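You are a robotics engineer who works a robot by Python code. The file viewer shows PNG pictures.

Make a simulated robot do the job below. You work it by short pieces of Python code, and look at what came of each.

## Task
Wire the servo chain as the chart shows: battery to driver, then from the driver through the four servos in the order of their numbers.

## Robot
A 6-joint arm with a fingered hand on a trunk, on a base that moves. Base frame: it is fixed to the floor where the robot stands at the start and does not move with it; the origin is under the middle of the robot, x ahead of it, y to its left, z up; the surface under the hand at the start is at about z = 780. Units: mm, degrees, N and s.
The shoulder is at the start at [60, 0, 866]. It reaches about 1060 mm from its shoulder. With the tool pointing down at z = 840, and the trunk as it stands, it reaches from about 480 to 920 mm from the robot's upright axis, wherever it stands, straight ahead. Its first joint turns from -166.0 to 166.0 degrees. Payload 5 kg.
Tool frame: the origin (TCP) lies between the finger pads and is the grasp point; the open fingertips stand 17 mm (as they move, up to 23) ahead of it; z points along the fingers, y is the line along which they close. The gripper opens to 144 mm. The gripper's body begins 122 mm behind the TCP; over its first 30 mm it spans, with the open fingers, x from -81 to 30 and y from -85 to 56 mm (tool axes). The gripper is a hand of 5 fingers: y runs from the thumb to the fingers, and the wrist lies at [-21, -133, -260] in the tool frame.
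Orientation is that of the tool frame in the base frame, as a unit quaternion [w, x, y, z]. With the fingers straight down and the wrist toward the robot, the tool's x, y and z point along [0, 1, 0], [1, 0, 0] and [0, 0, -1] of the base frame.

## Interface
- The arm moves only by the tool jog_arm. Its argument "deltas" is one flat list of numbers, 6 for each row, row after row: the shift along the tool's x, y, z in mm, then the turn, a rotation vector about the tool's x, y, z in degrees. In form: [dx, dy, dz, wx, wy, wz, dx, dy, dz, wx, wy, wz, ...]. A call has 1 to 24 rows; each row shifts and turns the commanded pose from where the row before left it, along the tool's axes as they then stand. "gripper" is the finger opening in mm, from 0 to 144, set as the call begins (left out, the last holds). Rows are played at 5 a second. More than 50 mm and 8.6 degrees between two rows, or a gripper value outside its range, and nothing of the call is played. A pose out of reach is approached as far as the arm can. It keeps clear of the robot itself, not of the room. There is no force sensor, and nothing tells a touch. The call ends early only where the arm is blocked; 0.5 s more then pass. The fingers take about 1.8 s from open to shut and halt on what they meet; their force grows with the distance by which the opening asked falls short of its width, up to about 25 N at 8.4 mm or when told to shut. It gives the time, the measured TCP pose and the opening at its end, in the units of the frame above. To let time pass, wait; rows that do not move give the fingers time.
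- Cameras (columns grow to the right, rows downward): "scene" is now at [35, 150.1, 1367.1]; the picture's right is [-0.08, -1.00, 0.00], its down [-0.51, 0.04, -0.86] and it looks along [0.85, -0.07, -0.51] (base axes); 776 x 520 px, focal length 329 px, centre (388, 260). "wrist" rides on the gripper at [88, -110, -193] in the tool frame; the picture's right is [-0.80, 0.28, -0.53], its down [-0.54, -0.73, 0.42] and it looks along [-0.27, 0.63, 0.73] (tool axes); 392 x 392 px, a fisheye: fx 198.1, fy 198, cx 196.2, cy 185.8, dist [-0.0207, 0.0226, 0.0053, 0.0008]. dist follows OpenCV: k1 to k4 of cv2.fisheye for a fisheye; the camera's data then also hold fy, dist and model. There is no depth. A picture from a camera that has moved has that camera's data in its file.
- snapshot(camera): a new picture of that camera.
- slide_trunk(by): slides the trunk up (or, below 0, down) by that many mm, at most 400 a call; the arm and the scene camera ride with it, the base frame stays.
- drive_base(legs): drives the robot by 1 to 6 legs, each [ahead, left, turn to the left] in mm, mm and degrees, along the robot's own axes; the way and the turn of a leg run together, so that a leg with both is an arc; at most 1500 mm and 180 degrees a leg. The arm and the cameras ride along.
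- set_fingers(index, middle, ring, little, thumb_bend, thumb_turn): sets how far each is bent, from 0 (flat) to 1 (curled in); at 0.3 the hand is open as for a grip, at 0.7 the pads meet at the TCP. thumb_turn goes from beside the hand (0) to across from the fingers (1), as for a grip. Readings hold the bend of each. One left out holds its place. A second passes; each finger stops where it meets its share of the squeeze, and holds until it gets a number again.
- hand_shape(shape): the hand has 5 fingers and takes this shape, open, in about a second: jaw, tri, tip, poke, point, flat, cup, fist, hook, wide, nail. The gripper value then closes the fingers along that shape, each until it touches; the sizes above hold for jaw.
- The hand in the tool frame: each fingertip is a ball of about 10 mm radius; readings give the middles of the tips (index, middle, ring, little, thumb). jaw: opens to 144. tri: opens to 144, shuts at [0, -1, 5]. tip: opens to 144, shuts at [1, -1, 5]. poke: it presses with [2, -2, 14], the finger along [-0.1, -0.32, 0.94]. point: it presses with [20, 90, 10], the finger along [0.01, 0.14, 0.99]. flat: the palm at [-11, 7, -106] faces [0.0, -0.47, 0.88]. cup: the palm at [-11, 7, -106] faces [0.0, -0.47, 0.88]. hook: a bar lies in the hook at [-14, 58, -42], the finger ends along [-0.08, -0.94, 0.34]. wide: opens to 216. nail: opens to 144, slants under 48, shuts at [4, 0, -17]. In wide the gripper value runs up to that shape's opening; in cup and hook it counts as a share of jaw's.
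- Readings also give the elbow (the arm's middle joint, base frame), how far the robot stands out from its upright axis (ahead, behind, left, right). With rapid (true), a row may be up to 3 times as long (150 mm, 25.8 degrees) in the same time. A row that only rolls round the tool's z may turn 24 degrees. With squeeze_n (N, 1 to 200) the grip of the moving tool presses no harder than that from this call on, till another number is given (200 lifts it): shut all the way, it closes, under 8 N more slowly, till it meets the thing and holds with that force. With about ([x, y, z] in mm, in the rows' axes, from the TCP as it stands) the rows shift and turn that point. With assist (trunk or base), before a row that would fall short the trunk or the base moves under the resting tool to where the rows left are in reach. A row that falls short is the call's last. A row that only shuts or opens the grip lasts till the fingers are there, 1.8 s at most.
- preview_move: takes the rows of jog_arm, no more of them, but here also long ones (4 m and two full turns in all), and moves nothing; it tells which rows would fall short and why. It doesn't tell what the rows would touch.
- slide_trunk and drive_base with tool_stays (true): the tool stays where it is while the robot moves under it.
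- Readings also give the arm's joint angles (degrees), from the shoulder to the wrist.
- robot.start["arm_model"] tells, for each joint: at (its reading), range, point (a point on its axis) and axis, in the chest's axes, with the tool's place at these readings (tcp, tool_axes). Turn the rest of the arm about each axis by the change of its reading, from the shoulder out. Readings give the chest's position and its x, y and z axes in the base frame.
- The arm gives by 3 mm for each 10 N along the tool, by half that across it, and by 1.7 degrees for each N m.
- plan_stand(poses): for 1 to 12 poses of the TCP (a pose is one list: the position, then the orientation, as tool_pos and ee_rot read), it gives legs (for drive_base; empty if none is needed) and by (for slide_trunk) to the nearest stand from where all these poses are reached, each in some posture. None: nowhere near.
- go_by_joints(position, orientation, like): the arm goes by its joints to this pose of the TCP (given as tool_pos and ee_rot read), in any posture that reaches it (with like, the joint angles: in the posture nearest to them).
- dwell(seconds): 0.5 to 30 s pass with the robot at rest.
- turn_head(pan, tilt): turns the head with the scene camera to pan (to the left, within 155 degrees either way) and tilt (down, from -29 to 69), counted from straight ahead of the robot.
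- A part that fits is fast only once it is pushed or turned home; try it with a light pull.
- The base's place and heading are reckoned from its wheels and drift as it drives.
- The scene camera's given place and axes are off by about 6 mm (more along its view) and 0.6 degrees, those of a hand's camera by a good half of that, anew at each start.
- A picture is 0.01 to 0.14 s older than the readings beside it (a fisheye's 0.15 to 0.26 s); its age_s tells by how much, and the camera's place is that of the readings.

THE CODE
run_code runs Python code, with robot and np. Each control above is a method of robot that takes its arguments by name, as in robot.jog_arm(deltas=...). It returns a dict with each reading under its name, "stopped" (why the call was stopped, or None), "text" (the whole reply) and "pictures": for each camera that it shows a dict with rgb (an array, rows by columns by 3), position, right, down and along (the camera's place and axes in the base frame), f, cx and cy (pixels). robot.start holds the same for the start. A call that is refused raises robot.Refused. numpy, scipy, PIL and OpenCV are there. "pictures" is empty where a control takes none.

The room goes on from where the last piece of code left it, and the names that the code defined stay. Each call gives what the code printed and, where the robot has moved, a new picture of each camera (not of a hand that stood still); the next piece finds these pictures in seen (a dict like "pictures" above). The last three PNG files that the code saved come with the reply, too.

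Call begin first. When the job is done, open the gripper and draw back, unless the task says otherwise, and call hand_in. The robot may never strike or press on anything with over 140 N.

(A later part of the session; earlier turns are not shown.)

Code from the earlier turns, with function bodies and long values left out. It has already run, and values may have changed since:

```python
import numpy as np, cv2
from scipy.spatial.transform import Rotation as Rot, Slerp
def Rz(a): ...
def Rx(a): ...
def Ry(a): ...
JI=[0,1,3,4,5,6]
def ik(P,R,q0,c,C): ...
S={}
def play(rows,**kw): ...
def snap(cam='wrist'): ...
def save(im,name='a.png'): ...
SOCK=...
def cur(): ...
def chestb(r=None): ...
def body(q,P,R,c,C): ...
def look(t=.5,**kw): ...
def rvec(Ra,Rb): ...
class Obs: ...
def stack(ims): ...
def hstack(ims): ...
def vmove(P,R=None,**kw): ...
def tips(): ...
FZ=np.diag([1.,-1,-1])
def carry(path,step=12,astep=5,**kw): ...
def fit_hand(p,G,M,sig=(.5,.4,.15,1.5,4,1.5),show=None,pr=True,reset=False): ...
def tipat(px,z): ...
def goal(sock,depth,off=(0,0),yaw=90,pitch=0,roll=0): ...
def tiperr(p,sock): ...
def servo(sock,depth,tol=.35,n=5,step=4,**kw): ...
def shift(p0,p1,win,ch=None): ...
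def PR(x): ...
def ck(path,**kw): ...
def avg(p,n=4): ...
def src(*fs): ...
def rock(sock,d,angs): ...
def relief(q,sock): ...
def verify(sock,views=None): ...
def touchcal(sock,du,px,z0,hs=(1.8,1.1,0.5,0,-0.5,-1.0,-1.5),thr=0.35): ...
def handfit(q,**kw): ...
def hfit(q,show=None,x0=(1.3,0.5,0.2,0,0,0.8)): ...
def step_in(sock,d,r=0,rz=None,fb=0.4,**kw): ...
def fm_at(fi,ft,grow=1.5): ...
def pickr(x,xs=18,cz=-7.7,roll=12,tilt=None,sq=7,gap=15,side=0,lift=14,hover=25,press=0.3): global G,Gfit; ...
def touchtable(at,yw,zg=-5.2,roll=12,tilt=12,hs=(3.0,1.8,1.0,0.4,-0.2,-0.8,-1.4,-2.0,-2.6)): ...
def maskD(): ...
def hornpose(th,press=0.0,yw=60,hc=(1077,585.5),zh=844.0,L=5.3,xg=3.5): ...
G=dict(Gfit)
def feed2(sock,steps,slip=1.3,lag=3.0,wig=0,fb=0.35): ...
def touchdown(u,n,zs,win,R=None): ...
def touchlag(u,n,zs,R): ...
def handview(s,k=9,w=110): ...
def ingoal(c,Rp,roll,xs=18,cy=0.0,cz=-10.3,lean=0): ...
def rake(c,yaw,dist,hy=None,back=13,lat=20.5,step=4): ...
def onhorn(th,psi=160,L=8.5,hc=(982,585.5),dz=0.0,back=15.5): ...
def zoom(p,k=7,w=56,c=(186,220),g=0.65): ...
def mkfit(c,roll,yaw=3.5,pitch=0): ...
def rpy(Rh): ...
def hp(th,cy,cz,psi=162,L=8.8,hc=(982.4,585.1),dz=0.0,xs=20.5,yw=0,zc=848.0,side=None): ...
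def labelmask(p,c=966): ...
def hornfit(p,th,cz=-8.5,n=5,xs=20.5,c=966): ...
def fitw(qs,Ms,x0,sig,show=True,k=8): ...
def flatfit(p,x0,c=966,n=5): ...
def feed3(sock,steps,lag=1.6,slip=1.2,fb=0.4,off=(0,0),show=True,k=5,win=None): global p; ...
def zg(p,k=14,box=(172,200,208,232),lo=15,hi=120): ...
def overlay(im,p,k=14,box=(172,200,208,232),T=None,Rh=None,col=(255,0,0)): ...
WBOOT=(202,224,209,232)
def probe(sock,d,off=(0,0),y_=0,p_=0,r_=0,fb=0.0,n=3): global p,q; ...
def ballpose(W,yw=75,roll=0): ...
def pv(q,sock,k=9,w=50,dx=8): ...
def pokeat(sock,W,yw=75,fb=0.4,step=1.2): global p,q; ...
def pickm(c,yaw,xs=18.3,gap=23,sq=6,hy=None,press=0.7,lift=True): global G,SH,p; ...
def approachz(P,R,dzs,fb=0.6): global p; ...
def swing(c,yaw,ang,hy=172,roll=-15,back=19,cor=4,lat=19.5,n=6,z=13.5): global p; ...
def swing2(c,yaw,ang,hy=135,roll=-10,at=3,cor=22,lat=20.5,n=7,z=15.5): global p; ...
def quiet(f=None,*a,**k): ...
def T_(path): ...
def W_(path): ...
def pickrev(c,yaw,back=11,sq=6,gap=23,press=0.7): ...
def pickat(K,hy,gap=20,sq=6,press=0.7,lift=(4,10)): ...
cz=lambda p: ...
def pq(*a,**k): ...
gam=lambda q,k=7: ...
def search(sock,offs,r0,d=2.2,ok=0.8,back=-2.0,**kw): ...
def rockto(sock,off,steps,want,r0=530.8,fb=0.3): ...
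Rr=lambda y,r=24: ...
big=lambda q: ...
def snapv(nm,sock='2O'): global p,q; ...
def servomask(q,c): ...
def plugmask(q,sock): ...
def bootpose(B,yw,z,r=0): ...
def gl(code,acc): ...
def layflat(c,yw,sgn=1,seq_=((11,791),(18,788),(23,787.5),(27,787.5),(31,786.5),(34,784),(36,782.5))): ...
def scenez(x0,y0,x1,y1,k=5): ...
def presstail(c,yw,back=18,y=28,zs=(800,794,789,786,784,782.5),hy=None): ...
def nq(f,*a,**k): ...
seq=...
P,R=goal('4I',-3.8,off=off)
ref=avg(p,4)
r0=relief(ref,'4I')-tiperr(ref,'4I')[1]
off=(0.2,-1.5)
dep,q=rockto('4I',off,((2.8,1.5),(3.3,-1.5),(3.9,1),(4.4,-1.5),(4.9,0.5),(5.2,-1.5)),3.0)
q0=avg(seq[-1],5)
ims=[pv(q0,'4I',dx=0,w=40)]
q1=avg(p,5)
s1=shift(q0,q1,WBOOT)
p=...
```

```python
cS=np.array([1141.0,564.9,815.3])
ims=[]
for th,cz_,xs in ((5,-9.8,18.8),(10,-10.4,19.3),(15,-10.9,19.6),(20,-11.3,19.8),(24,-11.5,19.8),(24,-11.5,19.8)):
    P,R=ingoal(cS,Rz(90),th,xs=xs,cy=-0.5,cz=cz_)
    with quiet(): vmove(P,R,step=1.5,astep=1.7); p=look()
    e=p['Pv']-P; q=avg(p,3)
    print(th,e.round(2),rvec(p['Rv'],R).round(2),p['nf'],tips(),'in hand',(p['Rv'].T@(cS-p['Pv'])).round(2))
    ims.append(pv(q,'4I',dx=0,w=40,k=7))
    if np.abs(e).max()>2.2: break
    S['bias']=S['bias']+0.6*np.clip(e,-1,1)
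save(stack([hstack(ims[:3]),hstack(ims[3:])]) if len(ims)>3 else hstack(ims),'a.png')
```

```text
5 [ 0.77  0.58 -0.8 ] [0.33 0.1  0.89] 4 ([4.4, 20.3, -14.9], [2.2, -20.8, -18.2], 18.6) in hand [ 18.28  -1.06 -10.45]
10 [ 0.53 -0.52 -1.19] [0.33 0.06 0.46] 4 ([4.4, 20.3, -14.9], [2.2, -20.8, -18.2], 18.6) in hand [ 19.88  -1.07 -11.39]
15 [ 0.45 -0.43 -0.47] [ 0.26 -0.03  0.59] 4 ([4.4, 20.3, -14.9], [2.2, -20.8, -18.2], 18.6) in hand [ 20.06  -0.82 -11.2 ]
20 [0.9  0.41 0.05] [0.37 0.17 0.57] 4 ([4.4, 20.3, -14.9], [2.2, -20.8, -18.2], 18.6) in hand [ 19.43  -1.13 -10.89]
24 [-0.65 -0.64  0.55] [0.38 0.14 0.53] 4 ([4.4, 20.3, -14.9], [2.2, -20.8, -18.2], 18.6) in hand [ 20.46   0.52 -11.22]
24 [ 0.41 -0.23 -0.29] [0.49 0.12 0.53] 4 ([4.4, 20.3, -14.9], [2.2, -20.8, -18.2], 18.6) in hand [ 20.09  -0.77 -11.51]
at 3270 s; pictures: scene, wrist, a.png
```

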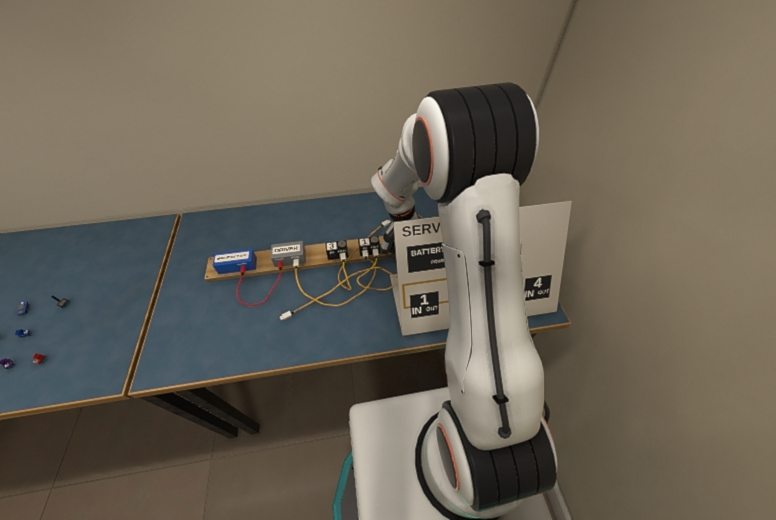

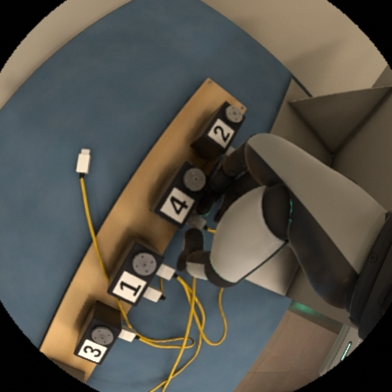

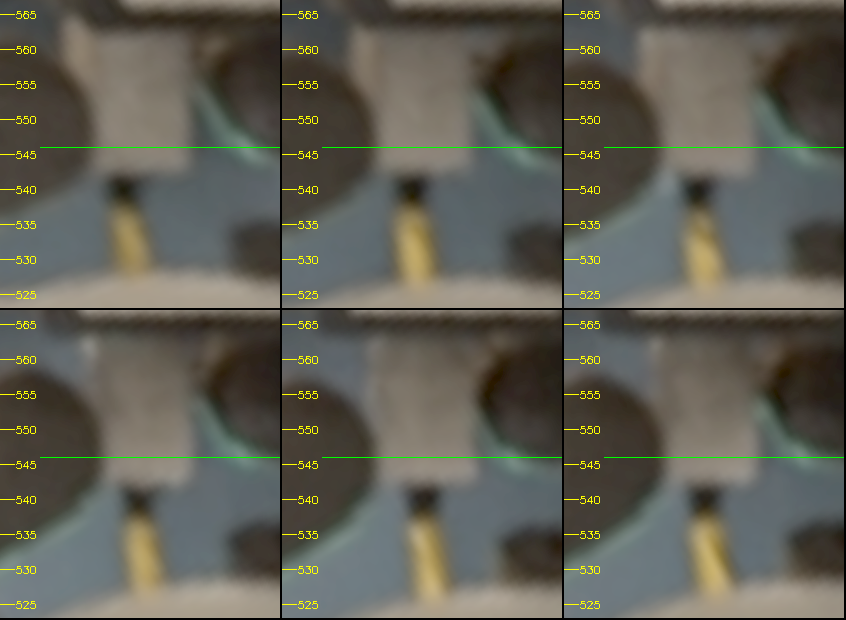

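```python
q_open=avg(p,5); ims=[pv(q_open,'4I',dx=0,w=36,k=8)]; p_open=p
for sq in (2,4,8):
    play([[0]*6],gripper=0,squeeze_n=sq); p=look(); q=avg(p,4)
    print(sq,tips(),(p['Pv']-P).round(2),rvec(p['Rv'],R).round(2),'boot',shift(q_open,q,WBOOT).round(2),'in hand',(p['Rv'].T@(cS-p['Pv'])).round(2))
    ims.append(pv(q,'4I',dx=0,w=36,k=8))
save(hstack(ims),'a.png')
```

```text
2 ([4.4, 15.1, -15.3], [3.3, -18.4, -18.3], 10.8) [ 0.51 -0.28 -0.19] [0.5  0.11 0.52] boot [-0.07  0.79] in hand [ 20.14  -0.83 -11.38]
4 ([4.2, 14.6, -15.5], [3.3, -18.4, -18.3], 10.0) [ 0.51 -0.21 -0.21] [0.5  0.1  0.51] boot [-0.14  0.87] in hand [ 20.08  -0.83 -11.39]
8 ([4.2, 14.6, -15.5], [3.1, -16.9, -17.5], 9.5) [ 0.42 -0.31 -0.36] [0.5  0.11 0.51] boot [0.05 0.51] in hand [ 20.17  -0.81 -11.57]
at 3274 s; pictures: scene, wrist, a.png
```

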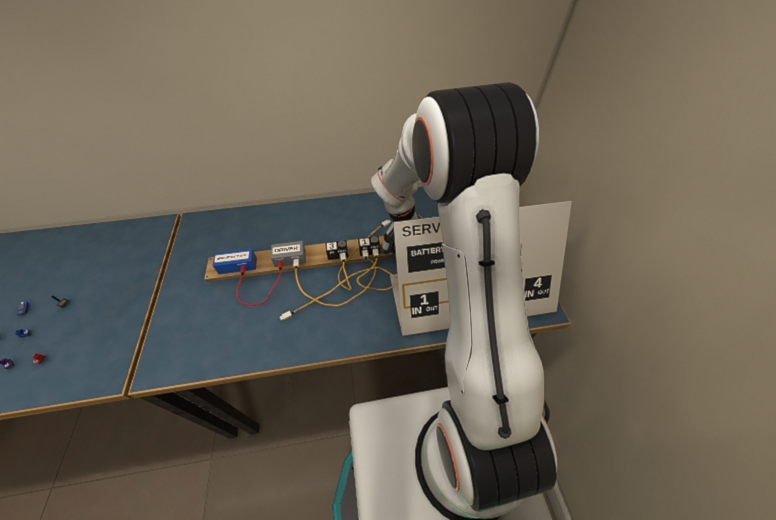

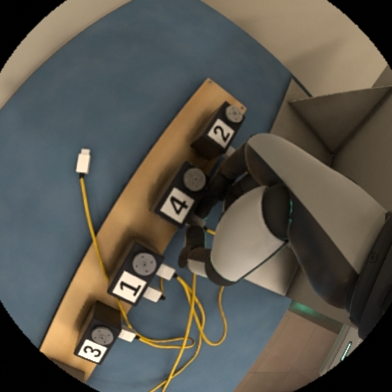

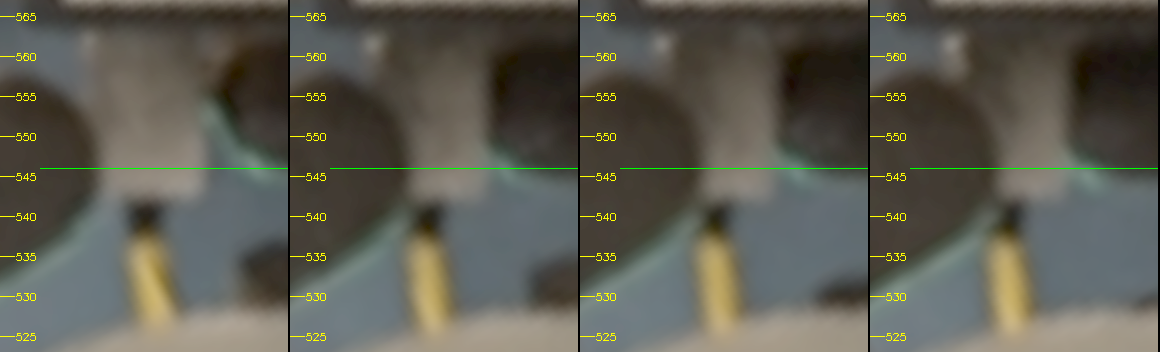

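```python
ims=[]; qs=[q]
for dn in (-1.5,-3,-4.5,-6):
    with quiet(): vmove(P+[0,dn,0],R,step=1.2); p=look()
    q=avg(p,4); qs.append(q)
    print(dn,(p['Pv']-P).round(2),rvec(p['Rv'],R).round(2),tips(),'boot',shift(qs[0],q,WBOOT).round(2))
    ims.append(big(q))
with quiet():
    vmove(P+[0,-6.5,8],R,step=2); vmove(P+[2,-7,25],R,step=4); vmove(P+[5,-5,55],R,step=5); p=look()
q=avg(p,6); ims.append(big(q)); print(tips(),shift(qs[0],q,WBOOT).round(2))
save(stack([hstack([big(qs[0])]+ims[:2]),hstack(ims[2:])]),'a.png')
```

```text
-1.5 [ 0.5  -1.07  0.09] [0.36 0.16 0.55] ([4.2, 14.6, -15.5], [3.1, -16.9, -17.5], 9.4) boot [-0.32 -0.14]
-3 [ 0.05 -1.3  -0.36] [0.37 0.15 0.56] ([4.2, 14.6, -15.5], [3.0, -17.2, -17.9], 9.5) boot [-0.66 -0.35]
-4.5 [ 0.49 -5.03 -0.21] [0.5  0.17 0.51] ([4.2, 14.6, -15.5], [3.4, -17.0, -19.0], 9.5) boot [-0.18 -0.1 ]
-6 [ 0.62 -6.02  0.1 ] [0.5  0.14 0.53] ([4.2, 14.6, -15.5], [3.4, -17.0, -19.0], 9.5) boot [-0.19 -0.11]
([4.2, 14.6, -15.5], [3.4, -17.0, -19.0], 9.4) [-0.6   0.54]
at 3284 s; pictures: scene, wrist, a.png
```

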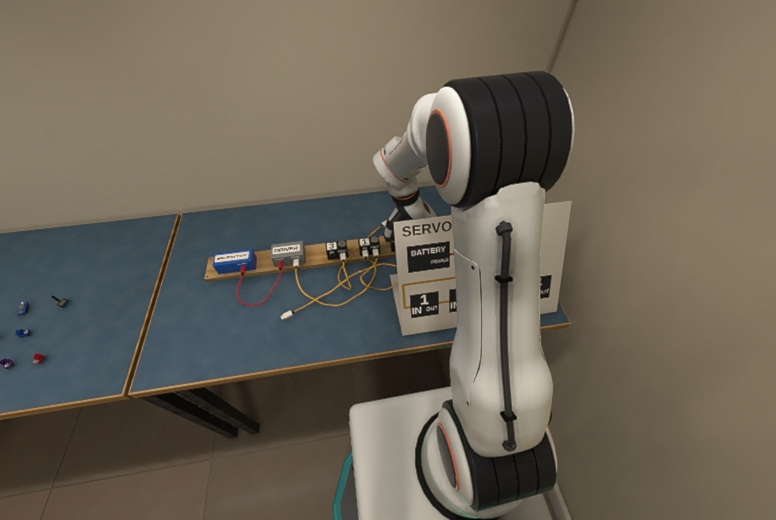

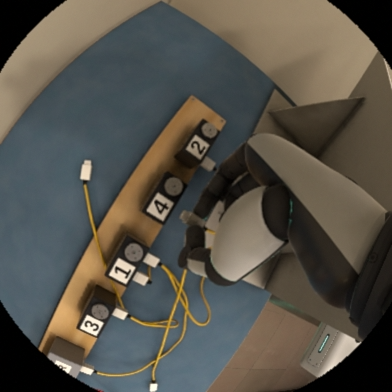

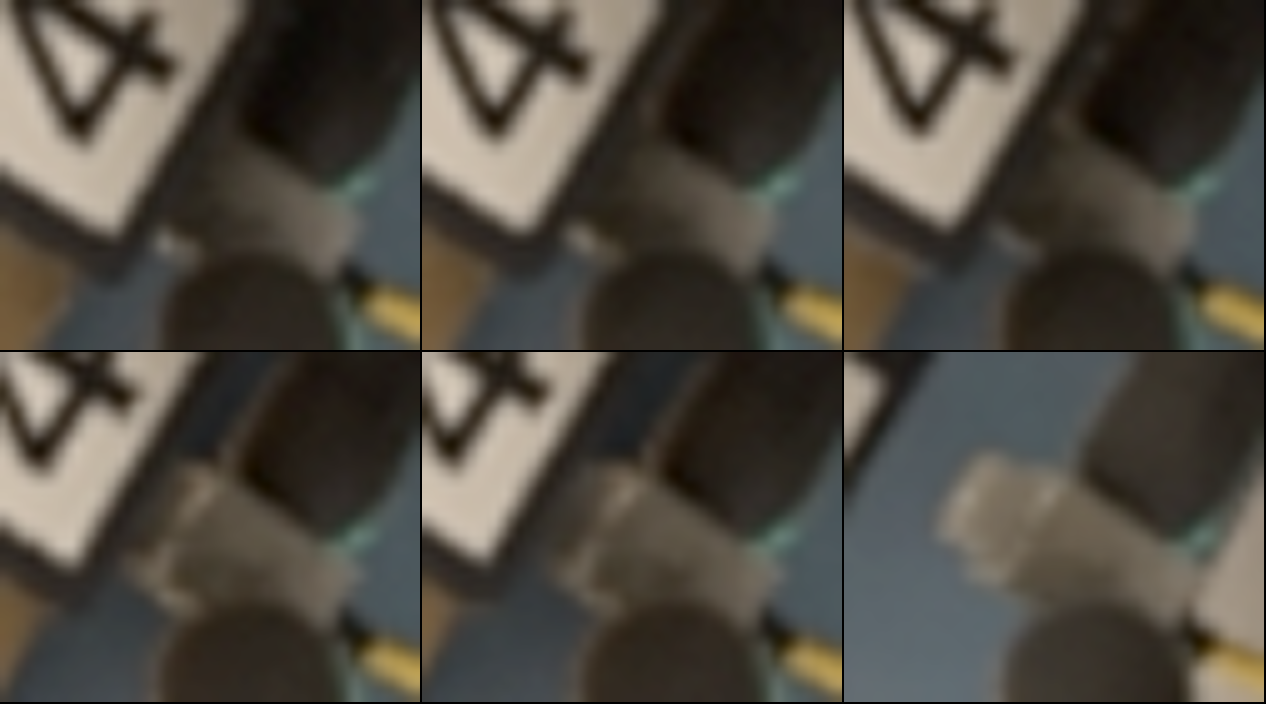

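```python
Gf=mkfit((20.15,-0.8,-11.5),24.5,yaw=0); sh=[]
mm=np.zeros((392,392),bool); mm[:,199:]=True
c_,R_=fit_hand(q,Gf,Gf['M']|mm,sig=(1,1,0.3,3,3,3),show=sh); save(sh[0],'f.png')
print(c_.round(2),rpy(R_).round(1))
G['px']=Gf['px'].copy(); G['T']=tipat(G['px'],-11.5); G['R']=Rx(-24.5)@FZ@Rz(-1); print(G['T'].round(2))
P,R=goal('2O',-4)
path=[((1170,560,875),R),((1285,560,870),R),(P+[20,0,45],R),(P+[0,0,30],R)]
print(W_([(np.array(a)-S['bias'],b) for a,b in path+[(P,R)]]))
for d in (-4,3.5,7):
    P_,R_=goal('2O',d)
    for nm,v in (('dip',(6.7,42.3,-22)),('thumb',(3.4,-17,-18.5)),('thumb2',(3.4,-30,-22))):
        w=P_+R_@np.array(v); print(d,nm,w.round(1),end=' | ')
    print()
```

```text
hand [-0.23  0.76 -0.01 -1.32  0.63 -1.54] tip [ 26.91  -0.84 -11.21] px [181.24 213.61] [186.36 216.95] rms 3.7 con 31
[ 19.91  -1.04 -11.2 ] [25.8 -1.5  0.7]
[ 27.    -1.01 -11.5 ]
(False, 0.0, {'board': (23, 'palm'), 'chart': (4, 'palm')})
-4 dip [1310.1  544.5  807.8] | -4 thumb [1254.8  540.2  829.2] | -4 thumb2 [1244.4  540.   837.8] | 
3.5 dip [1310.1  552.   807.8] | 3.5 thumb [1254.8  547.7  829.2] | 3.5 thumb2 [1244.4  547.5  837.8] | 
7 dip [1310.1  555.5  807.8] | 7 thumb [1254.8  551.2  829.2] | 7 thumb2 [1244.4  551.   837.8] |
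at 3284 s; pictures: f.png
```

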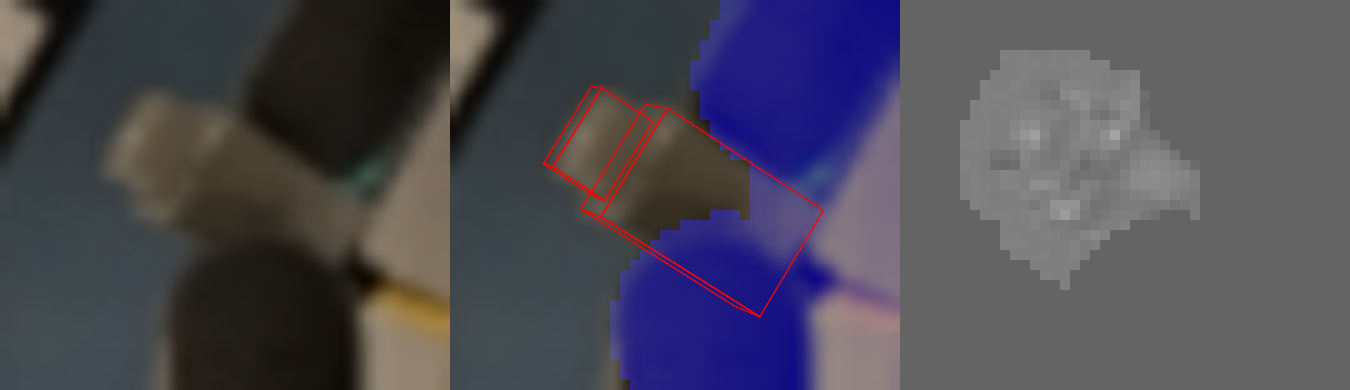

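```python
with quiet(): vmove((1160,565,880),R,step=6)
path=[((1300,565,875),R),(P+[22,2,50],R),(P+[0,1,40],R)]
print(W_([(np.array(a)-S['bias'],b) for a,b in path+[(P,R)]]))
with quiet(): ok=carry(path,step=7,astep=3); p=look()
print(ok,tips(),(p['Pv']-P).round(1),p['nf'])
ims=[]
if ok:
    S['bias']=p['Pv']-S['cmd'][0]
    for dz in (26,14,7,3,0):
        with quiet(): vmove(P+[0,0,dz],R,step=3,astep=2); p=look()
        e=p['Pv']-P-[0,0,dz]; print(dz,e.round(2),rvec(p['Rv'],R).round(2),p['nf'],tips())
        q=avg(p,3); ims.append(big(q))
        if np.abs(e).max()>2.2: break
        S['bias']=S['bias']+0.6*np.clip(e,-1.5,1.5)
    save(stack([hstack(ims[:3]),hstack(ims[3:])]) if len(ims)>3 else hstack(ims),'a.png')
    ref=avg(p,6); save(pv(ref,'2O',dx=-12,w=70),'b.png')
```

```text
(False, 0.0, {'board': (23, 'palm'), 'chart': (5, 'palm')})
False ([4.2, 14.6, -15.5], [3.4, -17.0, -19.0], 9.4) [-103.4   27.6   74.9] 5
at 3286 s; pictures: scene, wrist
```

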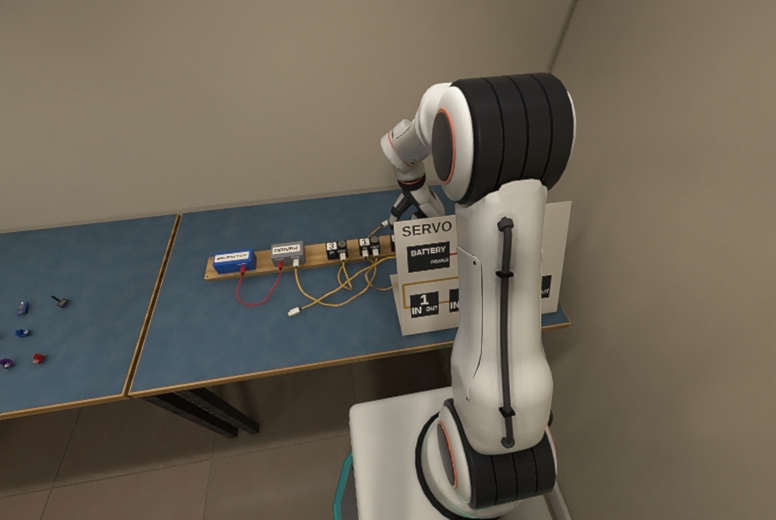

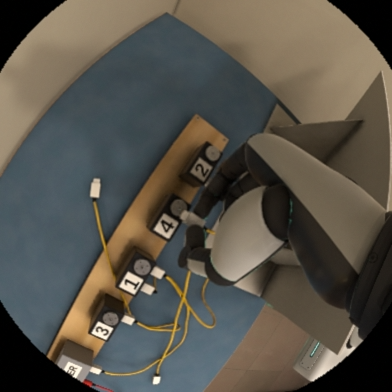

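```python
Rl=Rot.from_rotvec([-np.radians(3),0,0]).as_matrix()@R
print((Rl@[0,0,-200]).round(1),(R@[0,0,-200]).round(1))
path=[((1300,568,875),R),(P+[22,6,52],Rl),(P+[0,1,40],Rl)]
print(W_([(np.array(a)-S['bias'],b) for a,b in path+[(P+[0,0,14],R),(P,R)]]))
with quiet(): ok=carry(path,step=7,astep=3); p=look()
print(ok,tips(),(p['Pv']-P).round(1),p['nf'])
ims=[]
if ok:
    S['bias']=p['Pv']-S['cmd'][0]
    for dz,R_ in ((26,Rl),(14,R),(7,R),(3,R),(0,R)):
        with quiet(): vmove(P+[0,0,dz],R_,step=3,astep=1); p=look()
        e=p['Pv']-P-[0,0,dz]; print(dz,e.round(2),rvec(p['Rv'],R_).round(2),p['nf'],tips())
        q=avg(p,3); ims.append(big(q))
        if np.abs(e).max()>2.2: break
        S['bias']=S['bias']+0.6*np.clip(e,-1.5,1.5)
    save(stack([hstack(ims[:3]),hstack(ims[3:])]) if len(ims)>3 else hstack(ims),'a.png')
    ref=avg(p,6); save(pv(ref,'2O',dx=-12,w=70),'b.png')
```

```text
[ 82.9  11.  181.7] [ 82.9   1.4 182. ]
(True, 0.0, {'board': (23, 'palm'), 'chart': (7, 'wrist')})
True ([4.2, 14.6, -15.5], [3.4, -17.0, -19.0], 9.3) [ 0.4  1.5 38.6] 3
26 [-0.56  0.4   0.49] [0.27 0.13 0.69] 3 ([4.2, 14.6, -15.5], [3.4, -17.0, -19.0], 9.3)
14 [-0.23 -0.62 -0.42] [0.33 0.05 0.4 ] 3 ([4.2, 14.6, -15.5], [3.4, -17.0, -19.0], 9.3)
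7 [ 0.85 -0.67  0.44] [0.26 0.07 0.41] 3 ([4.2, 14.6, -15.5], [4.2, -17.3, -17.3], 9.4)
3 [0.61 0.49 0.19] [0.28 0.03 0.44] 3 ([4.2, 14.6, -15.5], [4.2, -17.3, -17.3], 9.4)
0 [0.27 0.49 0.25] [ 0.34 -0.02  0.43] 3 ([4.2, 14.6, -15.5], [4.2, -17.3, -17.3], 8.6)
at 3302 s; pictures: scene, wrist, a.png, b.png
```

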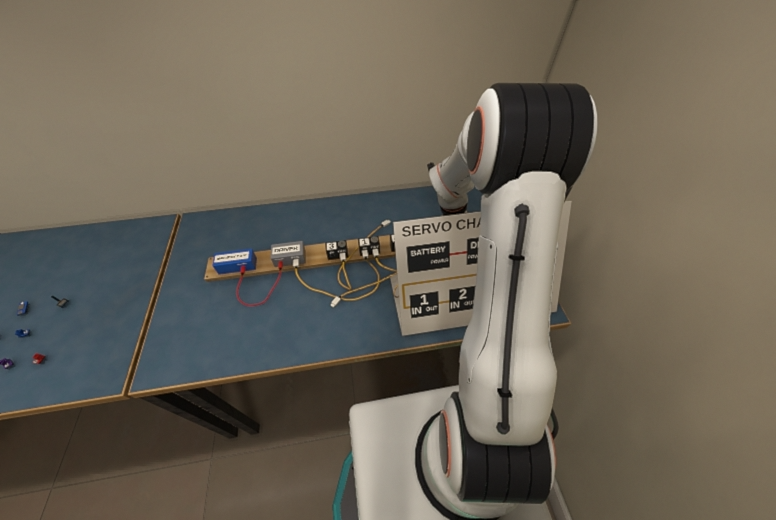

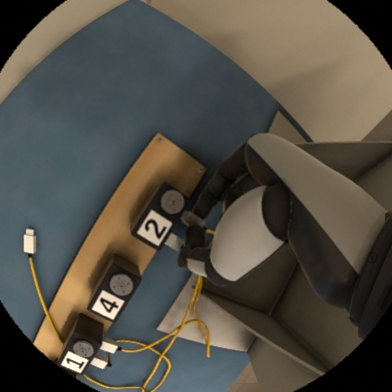

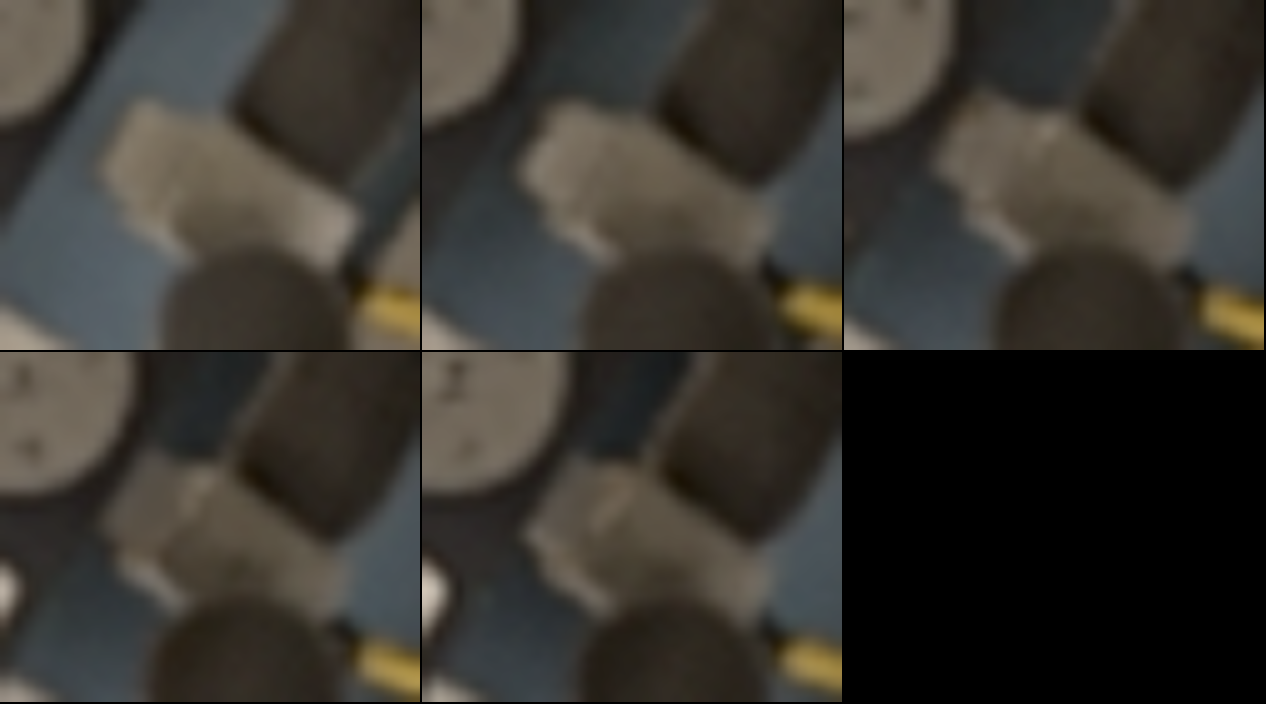

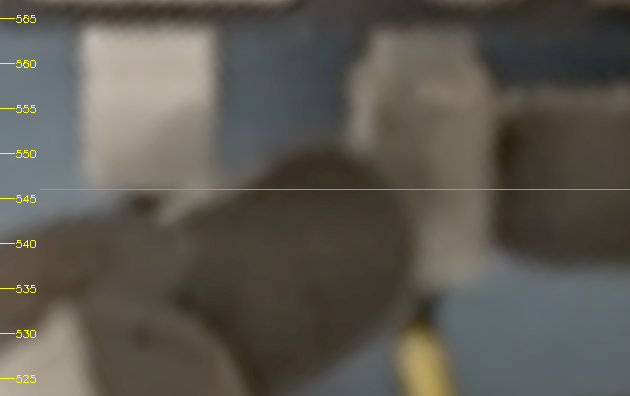

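```python
print(SOCK['2I'],SOCK['2O'],SOCK['4I'],SOCK['3I'],SOCK['3O'])
def realdep(q,sock,r0):
    e=tiperr(q,sock); return relief(q,sock)+0.42*e[2]-r0
def search2(sock,offs,r0,d=2.6,ok=1.3,back=-2.0,**kw):
    for off in offs:
        with quiet():
            probe(sock,back,off=S.get('off',(0,0)),n=1,**kw); S['off']=off
            probe(sock,back,off=off,fb=0.7,n=1,**kw); e0=probe(sock,back+0.6,off=off,fb=0.4,n=1,**kw)
            q=avg(seq[-1],3); rr=realdep(q,sock,e0[1])
            e1=probe(sock,0.4,off=off,n=1,fb=0.3,**kw); e2=probe(sock,1.5,off=off,n=1,**kw); e=probe(sock,d,off=off,n=1,**kw)
        q=avg(seq[-1],4); dep=realdep(q,sock,r0)
        print(off,'pre',e0.round(2),'r0 %.2f'%rr,'mid',e1.round(2),e2.round(2),'tip',e.round(2),'real %.2f'%dep,'boot',shift(ref,q,WBOOT).round(2),S['r']['finger_gap'])
        if dep>ok: return off
    return None
r0=realdep(ref,'2O',tiperr(ref,'2O')[1]); print(r0)
S['off']=(0,0); seq=[]
off=search2('2O',[(-0.3,-0.7),(-0.3,0.2),(-0.3,-1.5)],r0)
q=avg(seq[-1],5); save(hstack([pv(ref,'2O',dx=-12,w=70),pv(q,'2O',dx=-12,w=70)]),'a.png')
```

```text
[1236.    568.    816.15] [1266.   568.   816.2] [1141.03  568.    816.05] [951.  568.  815.8] [981.  568.  815.8]
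531.7831891449325
(-0.3, -0.7) pre [-1.79 -1.73 -0.27] r0 531.55 mid [-1.51 -0.04 -0.74] [-1.11  1.31 -0.37] tip [-0.72  1.95 -1.25] real 1.38 boot [ 0.97 -0.48] 8.5
at 3309 s; pictures: scene, wrist, a.png
```

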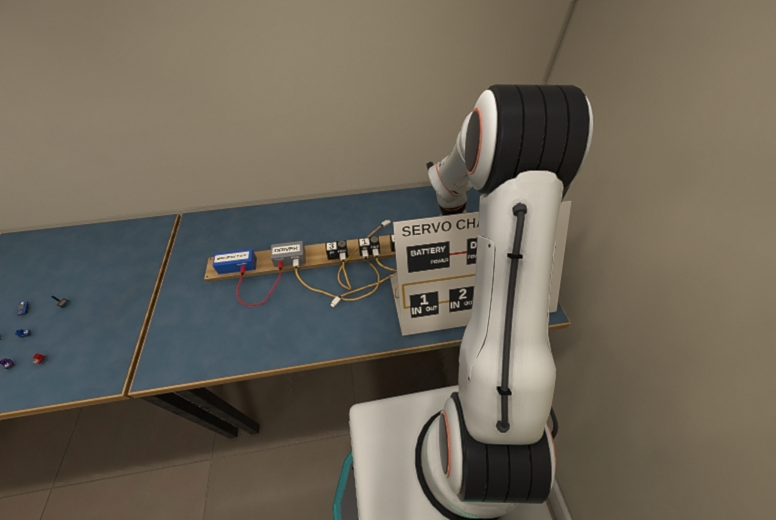

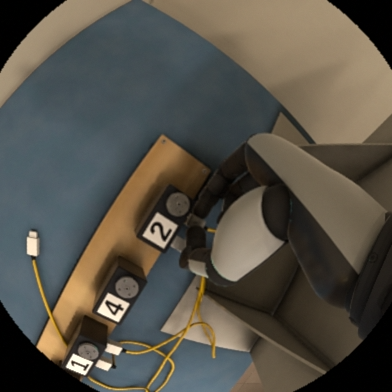

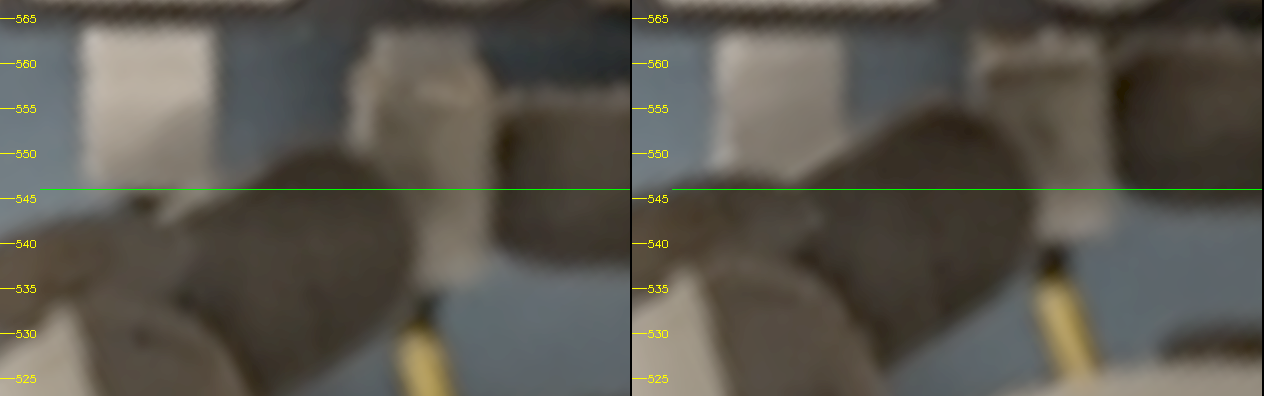

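```python
def rock2(sock,off,steps,want,r0,fb=0.4,w=40,dx=0,**kw):
    ims=[]
    for d,r_ in steps:
        e=pq(sock,d,off=off,r_=r_,fb=fb,**kw); q=avg(seq[-1],4); dep=realdep(q,sock,r0); print('  real %.2f'%dep); ims.append(pv(q,sock,dx=dx,w=w,k=7))
        if dep>want or e[1]-dep>2.6: break
    save(stack([hstack(ims[i:i+4]) for i in range(0,len(ims),4)]),'a.png')
    return dep,q
play([[0]*6],gripper=0,squeeze_n=10)
off=(-0.2,-0.7)
dep,q=rock2('2O',off,((2.8,1.5),(3.2,-1.5),(3.7,1),(4.2,-1.5),(4.7,1)),3.2,531.6)
```

```text
(2.8, (-0.2, -0.7), 0, 0, 1.5) tip [-0.51  3.15 -0.6 ] rot [0.1 0.1 0.9] th [-0.35 -0.02] ix [-1.5   2.14] boot [1.44 1.16] gap 6.4
  real 0.71
(3.2, (-0.2, -0.7), 0, 0, -1.5) tip [-0.64  3.24 -0.81] rot [0.2 0.1 0.7] th [-0.29 -0.05] ix [-0.91  2.52] boot [1.57 1.05] gap 5.7
  real 1.00
(3.7, (-0.2, -0.7), 0, 0, 1) tip [-0.88  3.21 -1.05] rot [0.5 0.  0.6] th [-0.29 -0.  ] ix [-0.97  2.47] boot [1.53 1.12] gap 5.6
  real 1.15
(4.2, (-0.2, -0.7), 0, 0, -1.5) tip [-1.04  3.4  -0.11] rot [0.4 0.2 0.5] th [-0.21 -0.18] ix [-0.87  2.56] boot [1.71 1.13] gap 5.7
  real 0.91
(4.7, (-0.2, -0.7), 0, 0, 1) tip [-0.21  4.14 -1.06] rot [0.3 0.1 0.5] th [-0.12  0.43] ix [-1.    2.28] boot [2.22 1.35] gap 6.2
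  real 0.77
at 3315 s; pictures: scene, wrist, a.png
```

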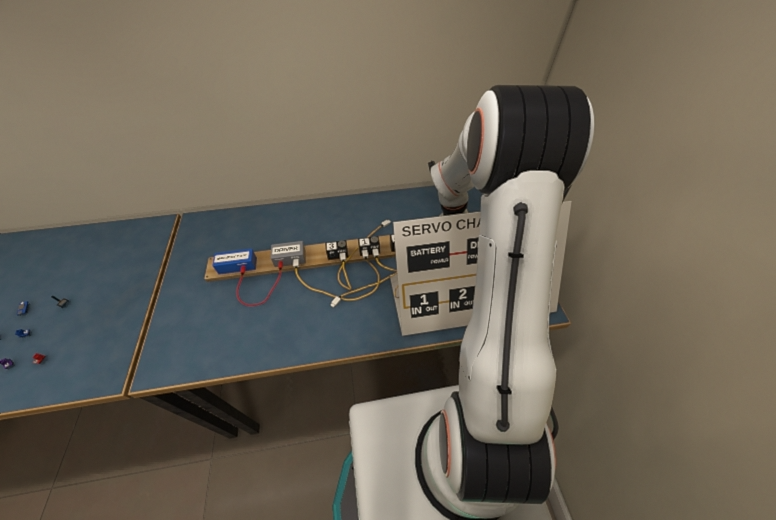

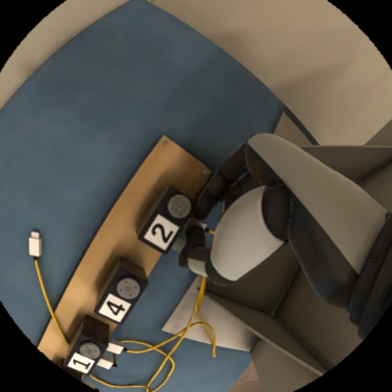

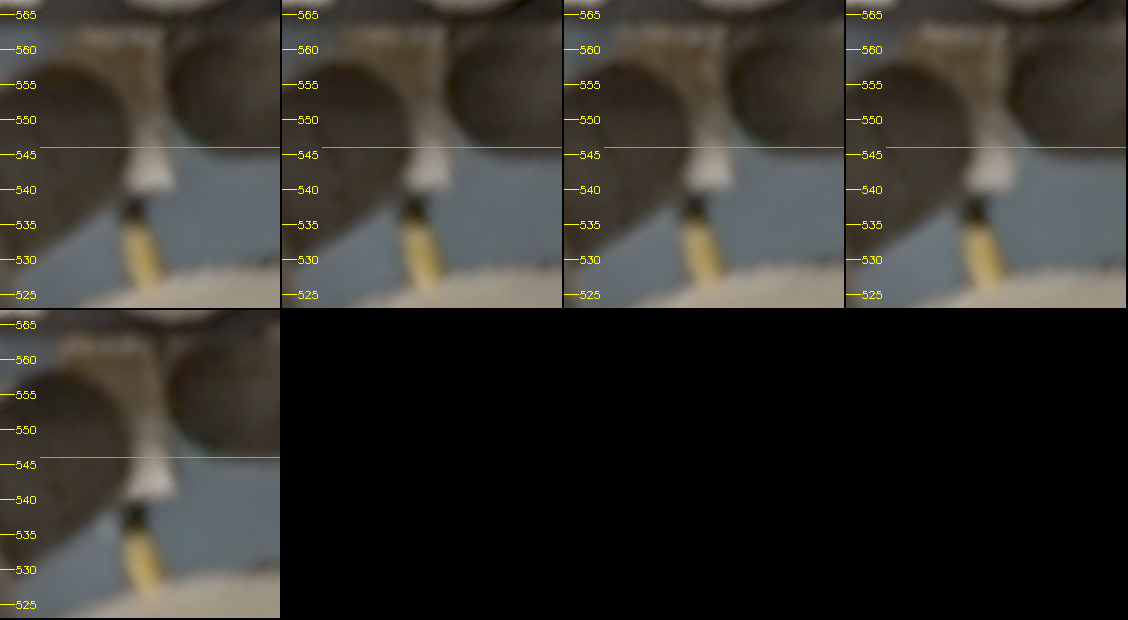

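```python
S['th']=3.0
with quiet():
    probe('2O',0,off=off,n=1); probe('2O',-3,off=off,n=1)
    P,R=goal('2O',-3)
    vmove(P+[0,0,14],R,step=3); vmove(P+[0,0,30],Rl,step=3,astep=1); vmove(P+[5,12,60],Rl,step=5)
    ok=carry([((1330,640,880),R),((1350,670,870),Rr(110,15))],step=8,astep=3); p=look()
print(ok,tips(),p['Pv'].round(1),p['nf'])
q=avg(p,8); sh=[]
for th in (24,45):
    Gf=mkfit((19,-2,-9.5),th,yaw=5)
    c_,R_=fit_hand(q,Gf,Gf['M'],sig=(2,2,1.0,15,8,6),show=sh,pr=True)
    print('   ',th,c_.round(2),rpy(R_).round(1))
save(stack(sh),'f.png')
```

```text
True ([3.7, 13.6, -14.9], [3.1, -15.6, -17.9], 5.5) [1349.6  670.4  869.7] 2
  hand [-2.01 -0.13  0.97 38.01 30.17 -4.27] tip [20.8   0.02  0.57] px [181.03 218.83] [186.7 220.7] rms 6.7 con 48
    24 [14.82 -0.26 -3.05] [-11.1  -9.2  30. ]
  hand [-0.17 -0.57  1.58 -1.18 -4.64  4.23] tip [ 25.57  -5.58 -10.7 ] px [180.59 217.86] [186.26 219.99] rms 5.7 con 43
    45 [ 18.68  -4.39 -11.1 ] [46.4  9.2 -4.8]
at 3329 s; pictures: scene, wrist, f.png
```

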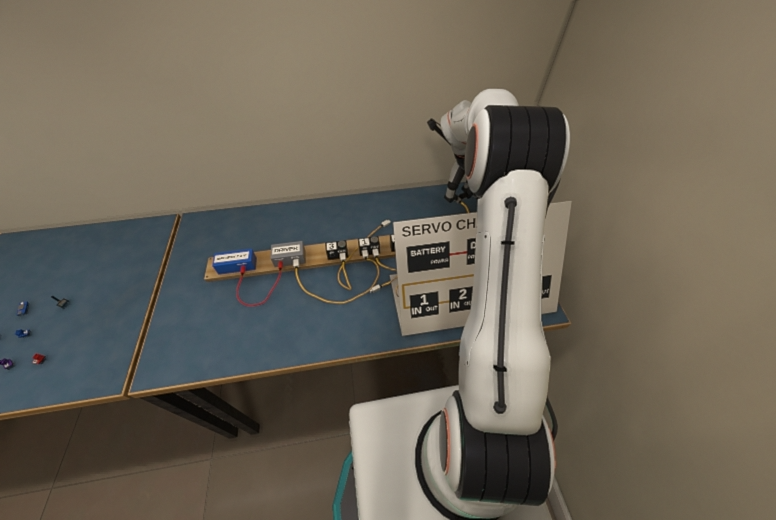

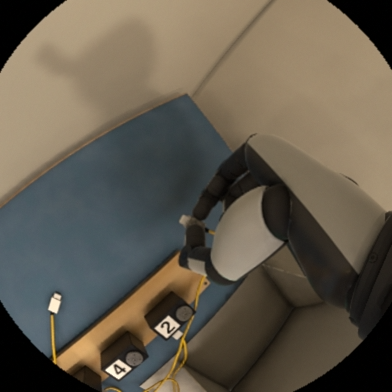

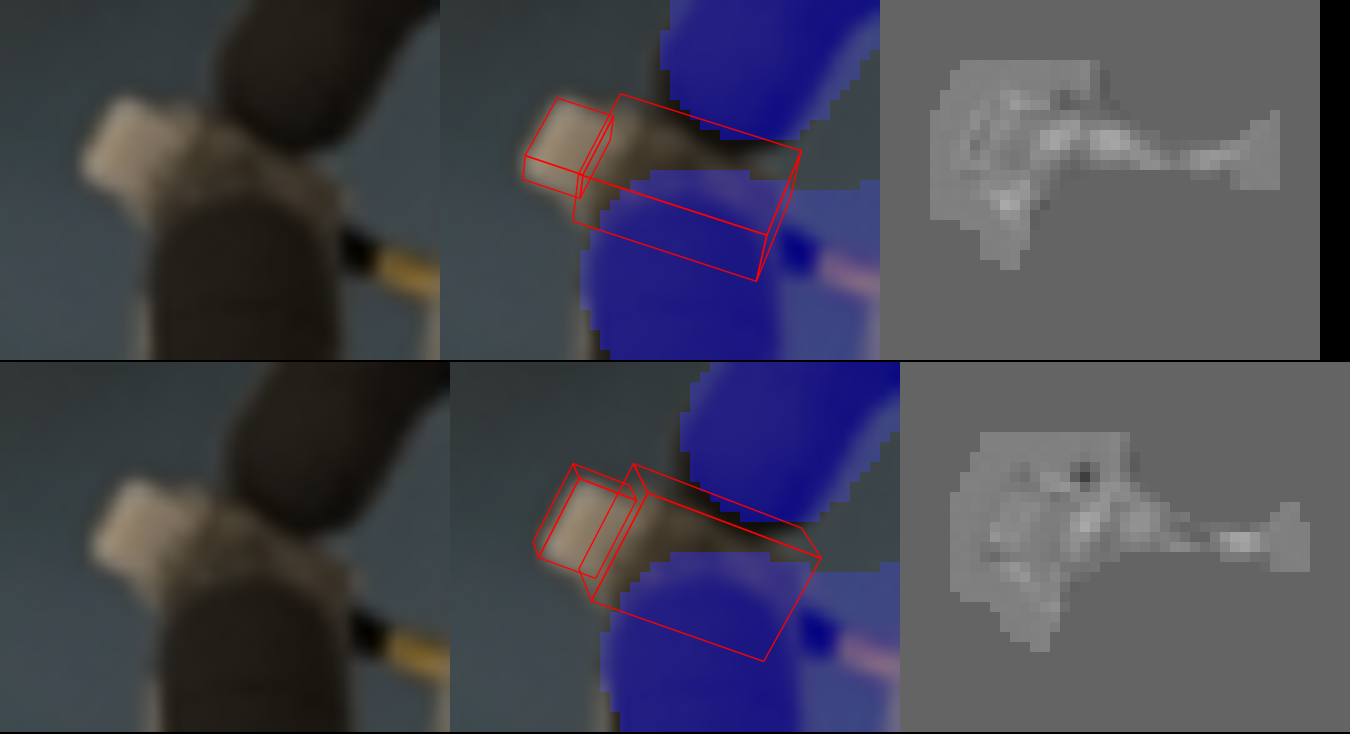

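```python
src(snap); src(Obs.__init__); 
ps_=snap('scene'); cam=ps_['position']; print(cam.round(1),S['r']['head pan, tilt'])
Rin=Rx(-44)@FZ@Rz(8)
c0,C0=chestb()
def occl(q,P,R,X):
    sp=body(q,P,R,c0,C0); d=X-cam; Ld=np.linalg.norm(d); d=d/Ld; m=1e9
    for c,r,nm in sp:
        if nm in('knuckles',): continue
        t=np.clip((c-cam)@d,0,Ld-25); m=min(m,np.linalg.norm(cam+t*d-c)-r)
    return m
def tryp(X,Rp,via=()):
    R=Rp@Rin.T; P=np.array(X,float)-R@np.array([12,-2,-10.])
    ok,L=ck(list(via)+[(P,R)]); qq=np.array(S['r']['joint angles']); Pc,Rc=cur()
    for a,b in list(via)+[(P,R)]:
        rv=Rot.from_matrix(Rc.T@b).as_rotvec()
        for t in np.linspace(0,1,12)[1:]: qq,e=ik(Pc+(np.array(a)-Pc)*t,Rc@Rot.from_rotvec(rv*t).as_matrix(),qq,c0,C0)
        Pc,Rc=np.array(a,float),b
    return ok,round(e,1),round(occl(qq,P,R,np.array(X,float))),qq[JI].round().tolist(),P,R
via=[((1250,600,1000),Rr(110,15)),((1080,520,1200),Rr(130,15))]
for X in ((900,340,1250),(1000,340,1280),(1120,380,1300)):
    d=np.array(X)-cam; az=np.degrees(np.arctan2(d[1],d[0])); el=np.degrees(np.arctan2(-d[2],np.hypot(*d[:2])))
    print(X,round(np.linalg.norm(d)),round(az),round(el))
    for nm,Rp in (('side',Rz(az+90)@Rx(el)),('side0',Rz(az+90)@Rx(el-15)),('tail',Rz(az)@Ry(el)@Rx(-25)),('tail2',Rz(az)@Ry(el-10)@Rx(-40))):
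        print('  ',nm,tryp(X,Rp,via)[:4])
```

```text
def snap (cam='wrist') :
    r=robot.snapshot(camera=cam); p=tob(r['pictures'][cam]); if_false ('tool_pos' in r) ->L108; upd(r); L108:; _=cur(); p['P']=_0; p['R']=_1; return p
def __init__ (s, p, c, R, mask=None, D=None, sig=0.55) :
    STORE_ATTR; STORE_ATTR; STORE_ATTR; STORE_ATTR; w=s; STORE_ATTR; STORE_ATTR; if_false (p.get('model')=='fisheye') ->L386; STORE_ATTR; L386:<s>; if_none mask ->L476; UNARY_INVERT; STORE_ATTR; L476:<s>; s.setbg(c,R); return None
[1010.2  -39.9 1574.1] [-10.0, 52.1]
(900, 340, 1250) 511 106 39
   side (False, np.float64(54.4), 53, [-24.0, 20.0, 74.0, -62.0, 164.0, -53.0])
   side0 (False, np.float64(12.8), 48, [-26.0, 20.0, 70.0, -67.0, 164.0, -54.0])
   tail (False, np.float64(57.3), 26, [-35.0, 8.0, 81.0, -80.0, 164.0, 35.0])
   tail2 (False, np.float64(41.8), 9, [-45.0, 8.0, 81.0, -95.0, 164.0, 36.0])
(1000, 340, 1280) 481 92 38
   side (False, np.float64(54.0), 54, [-10.0, 11.0, 82.0, -62.0, 164.0, -53.0])
   side0 (False, np.float64(12.9), 50, [-12.0, 10.0, 78.0, -67.0, 164.0, -53.0])
   tail (False, np.float64(63.6), 26, [-22.0, -1.0, 88.0, -79.0, 164.0, 36.0])
   tail2 (False, np.float64(51.3), 17, [-33.0, -2.0, 88.0, -94.0, 164.0, 38.0])
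(1120, 380, 1300) 513 75 32
   side (False, np.float64(53.3), 40, [8.0, 10.0, 78.0, -65.0, 164.0, -55.0])
   side0 (False, np.float64(11.3), 38, [6.0, 10.0, 73.0, -68.0, 164.0, -55.0])
   tail (False, np.float64(57.4), 26, [-5.0, -2.0, 84.0, -82.0, 164.0, 34.0])
   tail2 (False, np.float64(43.7), 16, [-15.0, -3.0, 86.0, -97.0, 164.0, 38.0])
at 3329 s; pictures: none, as the robot has not moved
```

```python
ims=[]; res_=[]; QS=[]
for y,r in ((140,20),(165,20),(165,0),(140,-10),(120,35)):
    with quiet():
        ok=carry([((1345,680,875),Rr(y,r))],step=8,astep=3); p=look()
    if not ok: print('refused',y,r); continue
    q=avg(p,8); QS.append(q); sh=[]
    Gf=mkfit((18.7,-3.5,-9.8),44,yaw=8)
    c_,R_=fit_hand(q,Gf,Gf['M'],sig=(2,2,0.7,15,8,6),show=sh,pr=False); ims.append(sh[0])
    print(ok,y,r,tips(),c_.round(2),rpy(R_).round(1),Gf['px'].round(2),Gf['tip'].round(1))
save(stack(ims),'f.png')
```

```text
True 140 20 ([3.7, 13.6, -14.9], [3.1, -15.6, -17.9], 5.5) [ 17.95  -4.62 -10.75] [38.6  4.6 -4.9] [181.2  218.02] [ 24.9  -5.4 -10.9]
True 165 20 ([3.7, 13.6, -14.9], [4.0, -16.6, -17.7], 5.5) [17.18 -3.65 -8.37] [33.3  4.2  3.4] [180.92 218.01] [24.2 -3.8 -7.7]
True 165 0 ([3.7, 13.6, -14.9], [4.0, -16.6, -17.7], 5.5) [17.15 -3.53 -8.22] [30.   4.4  2.5] [180.91 218.03] [24.1 -3.8 -7.7]
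refused 140 -10
True 120 35 ([3.7, 13.6, -14.9], [4.0, -16.6, -17.7], 5.1) [ 18.2   -4.38 -10.67] [42.5 10.  -3.2] [180.73 218.2 ] [ 25.1  -5.5 -10.1]
at 3342 s; pictures: scene, wrist, f.png
```

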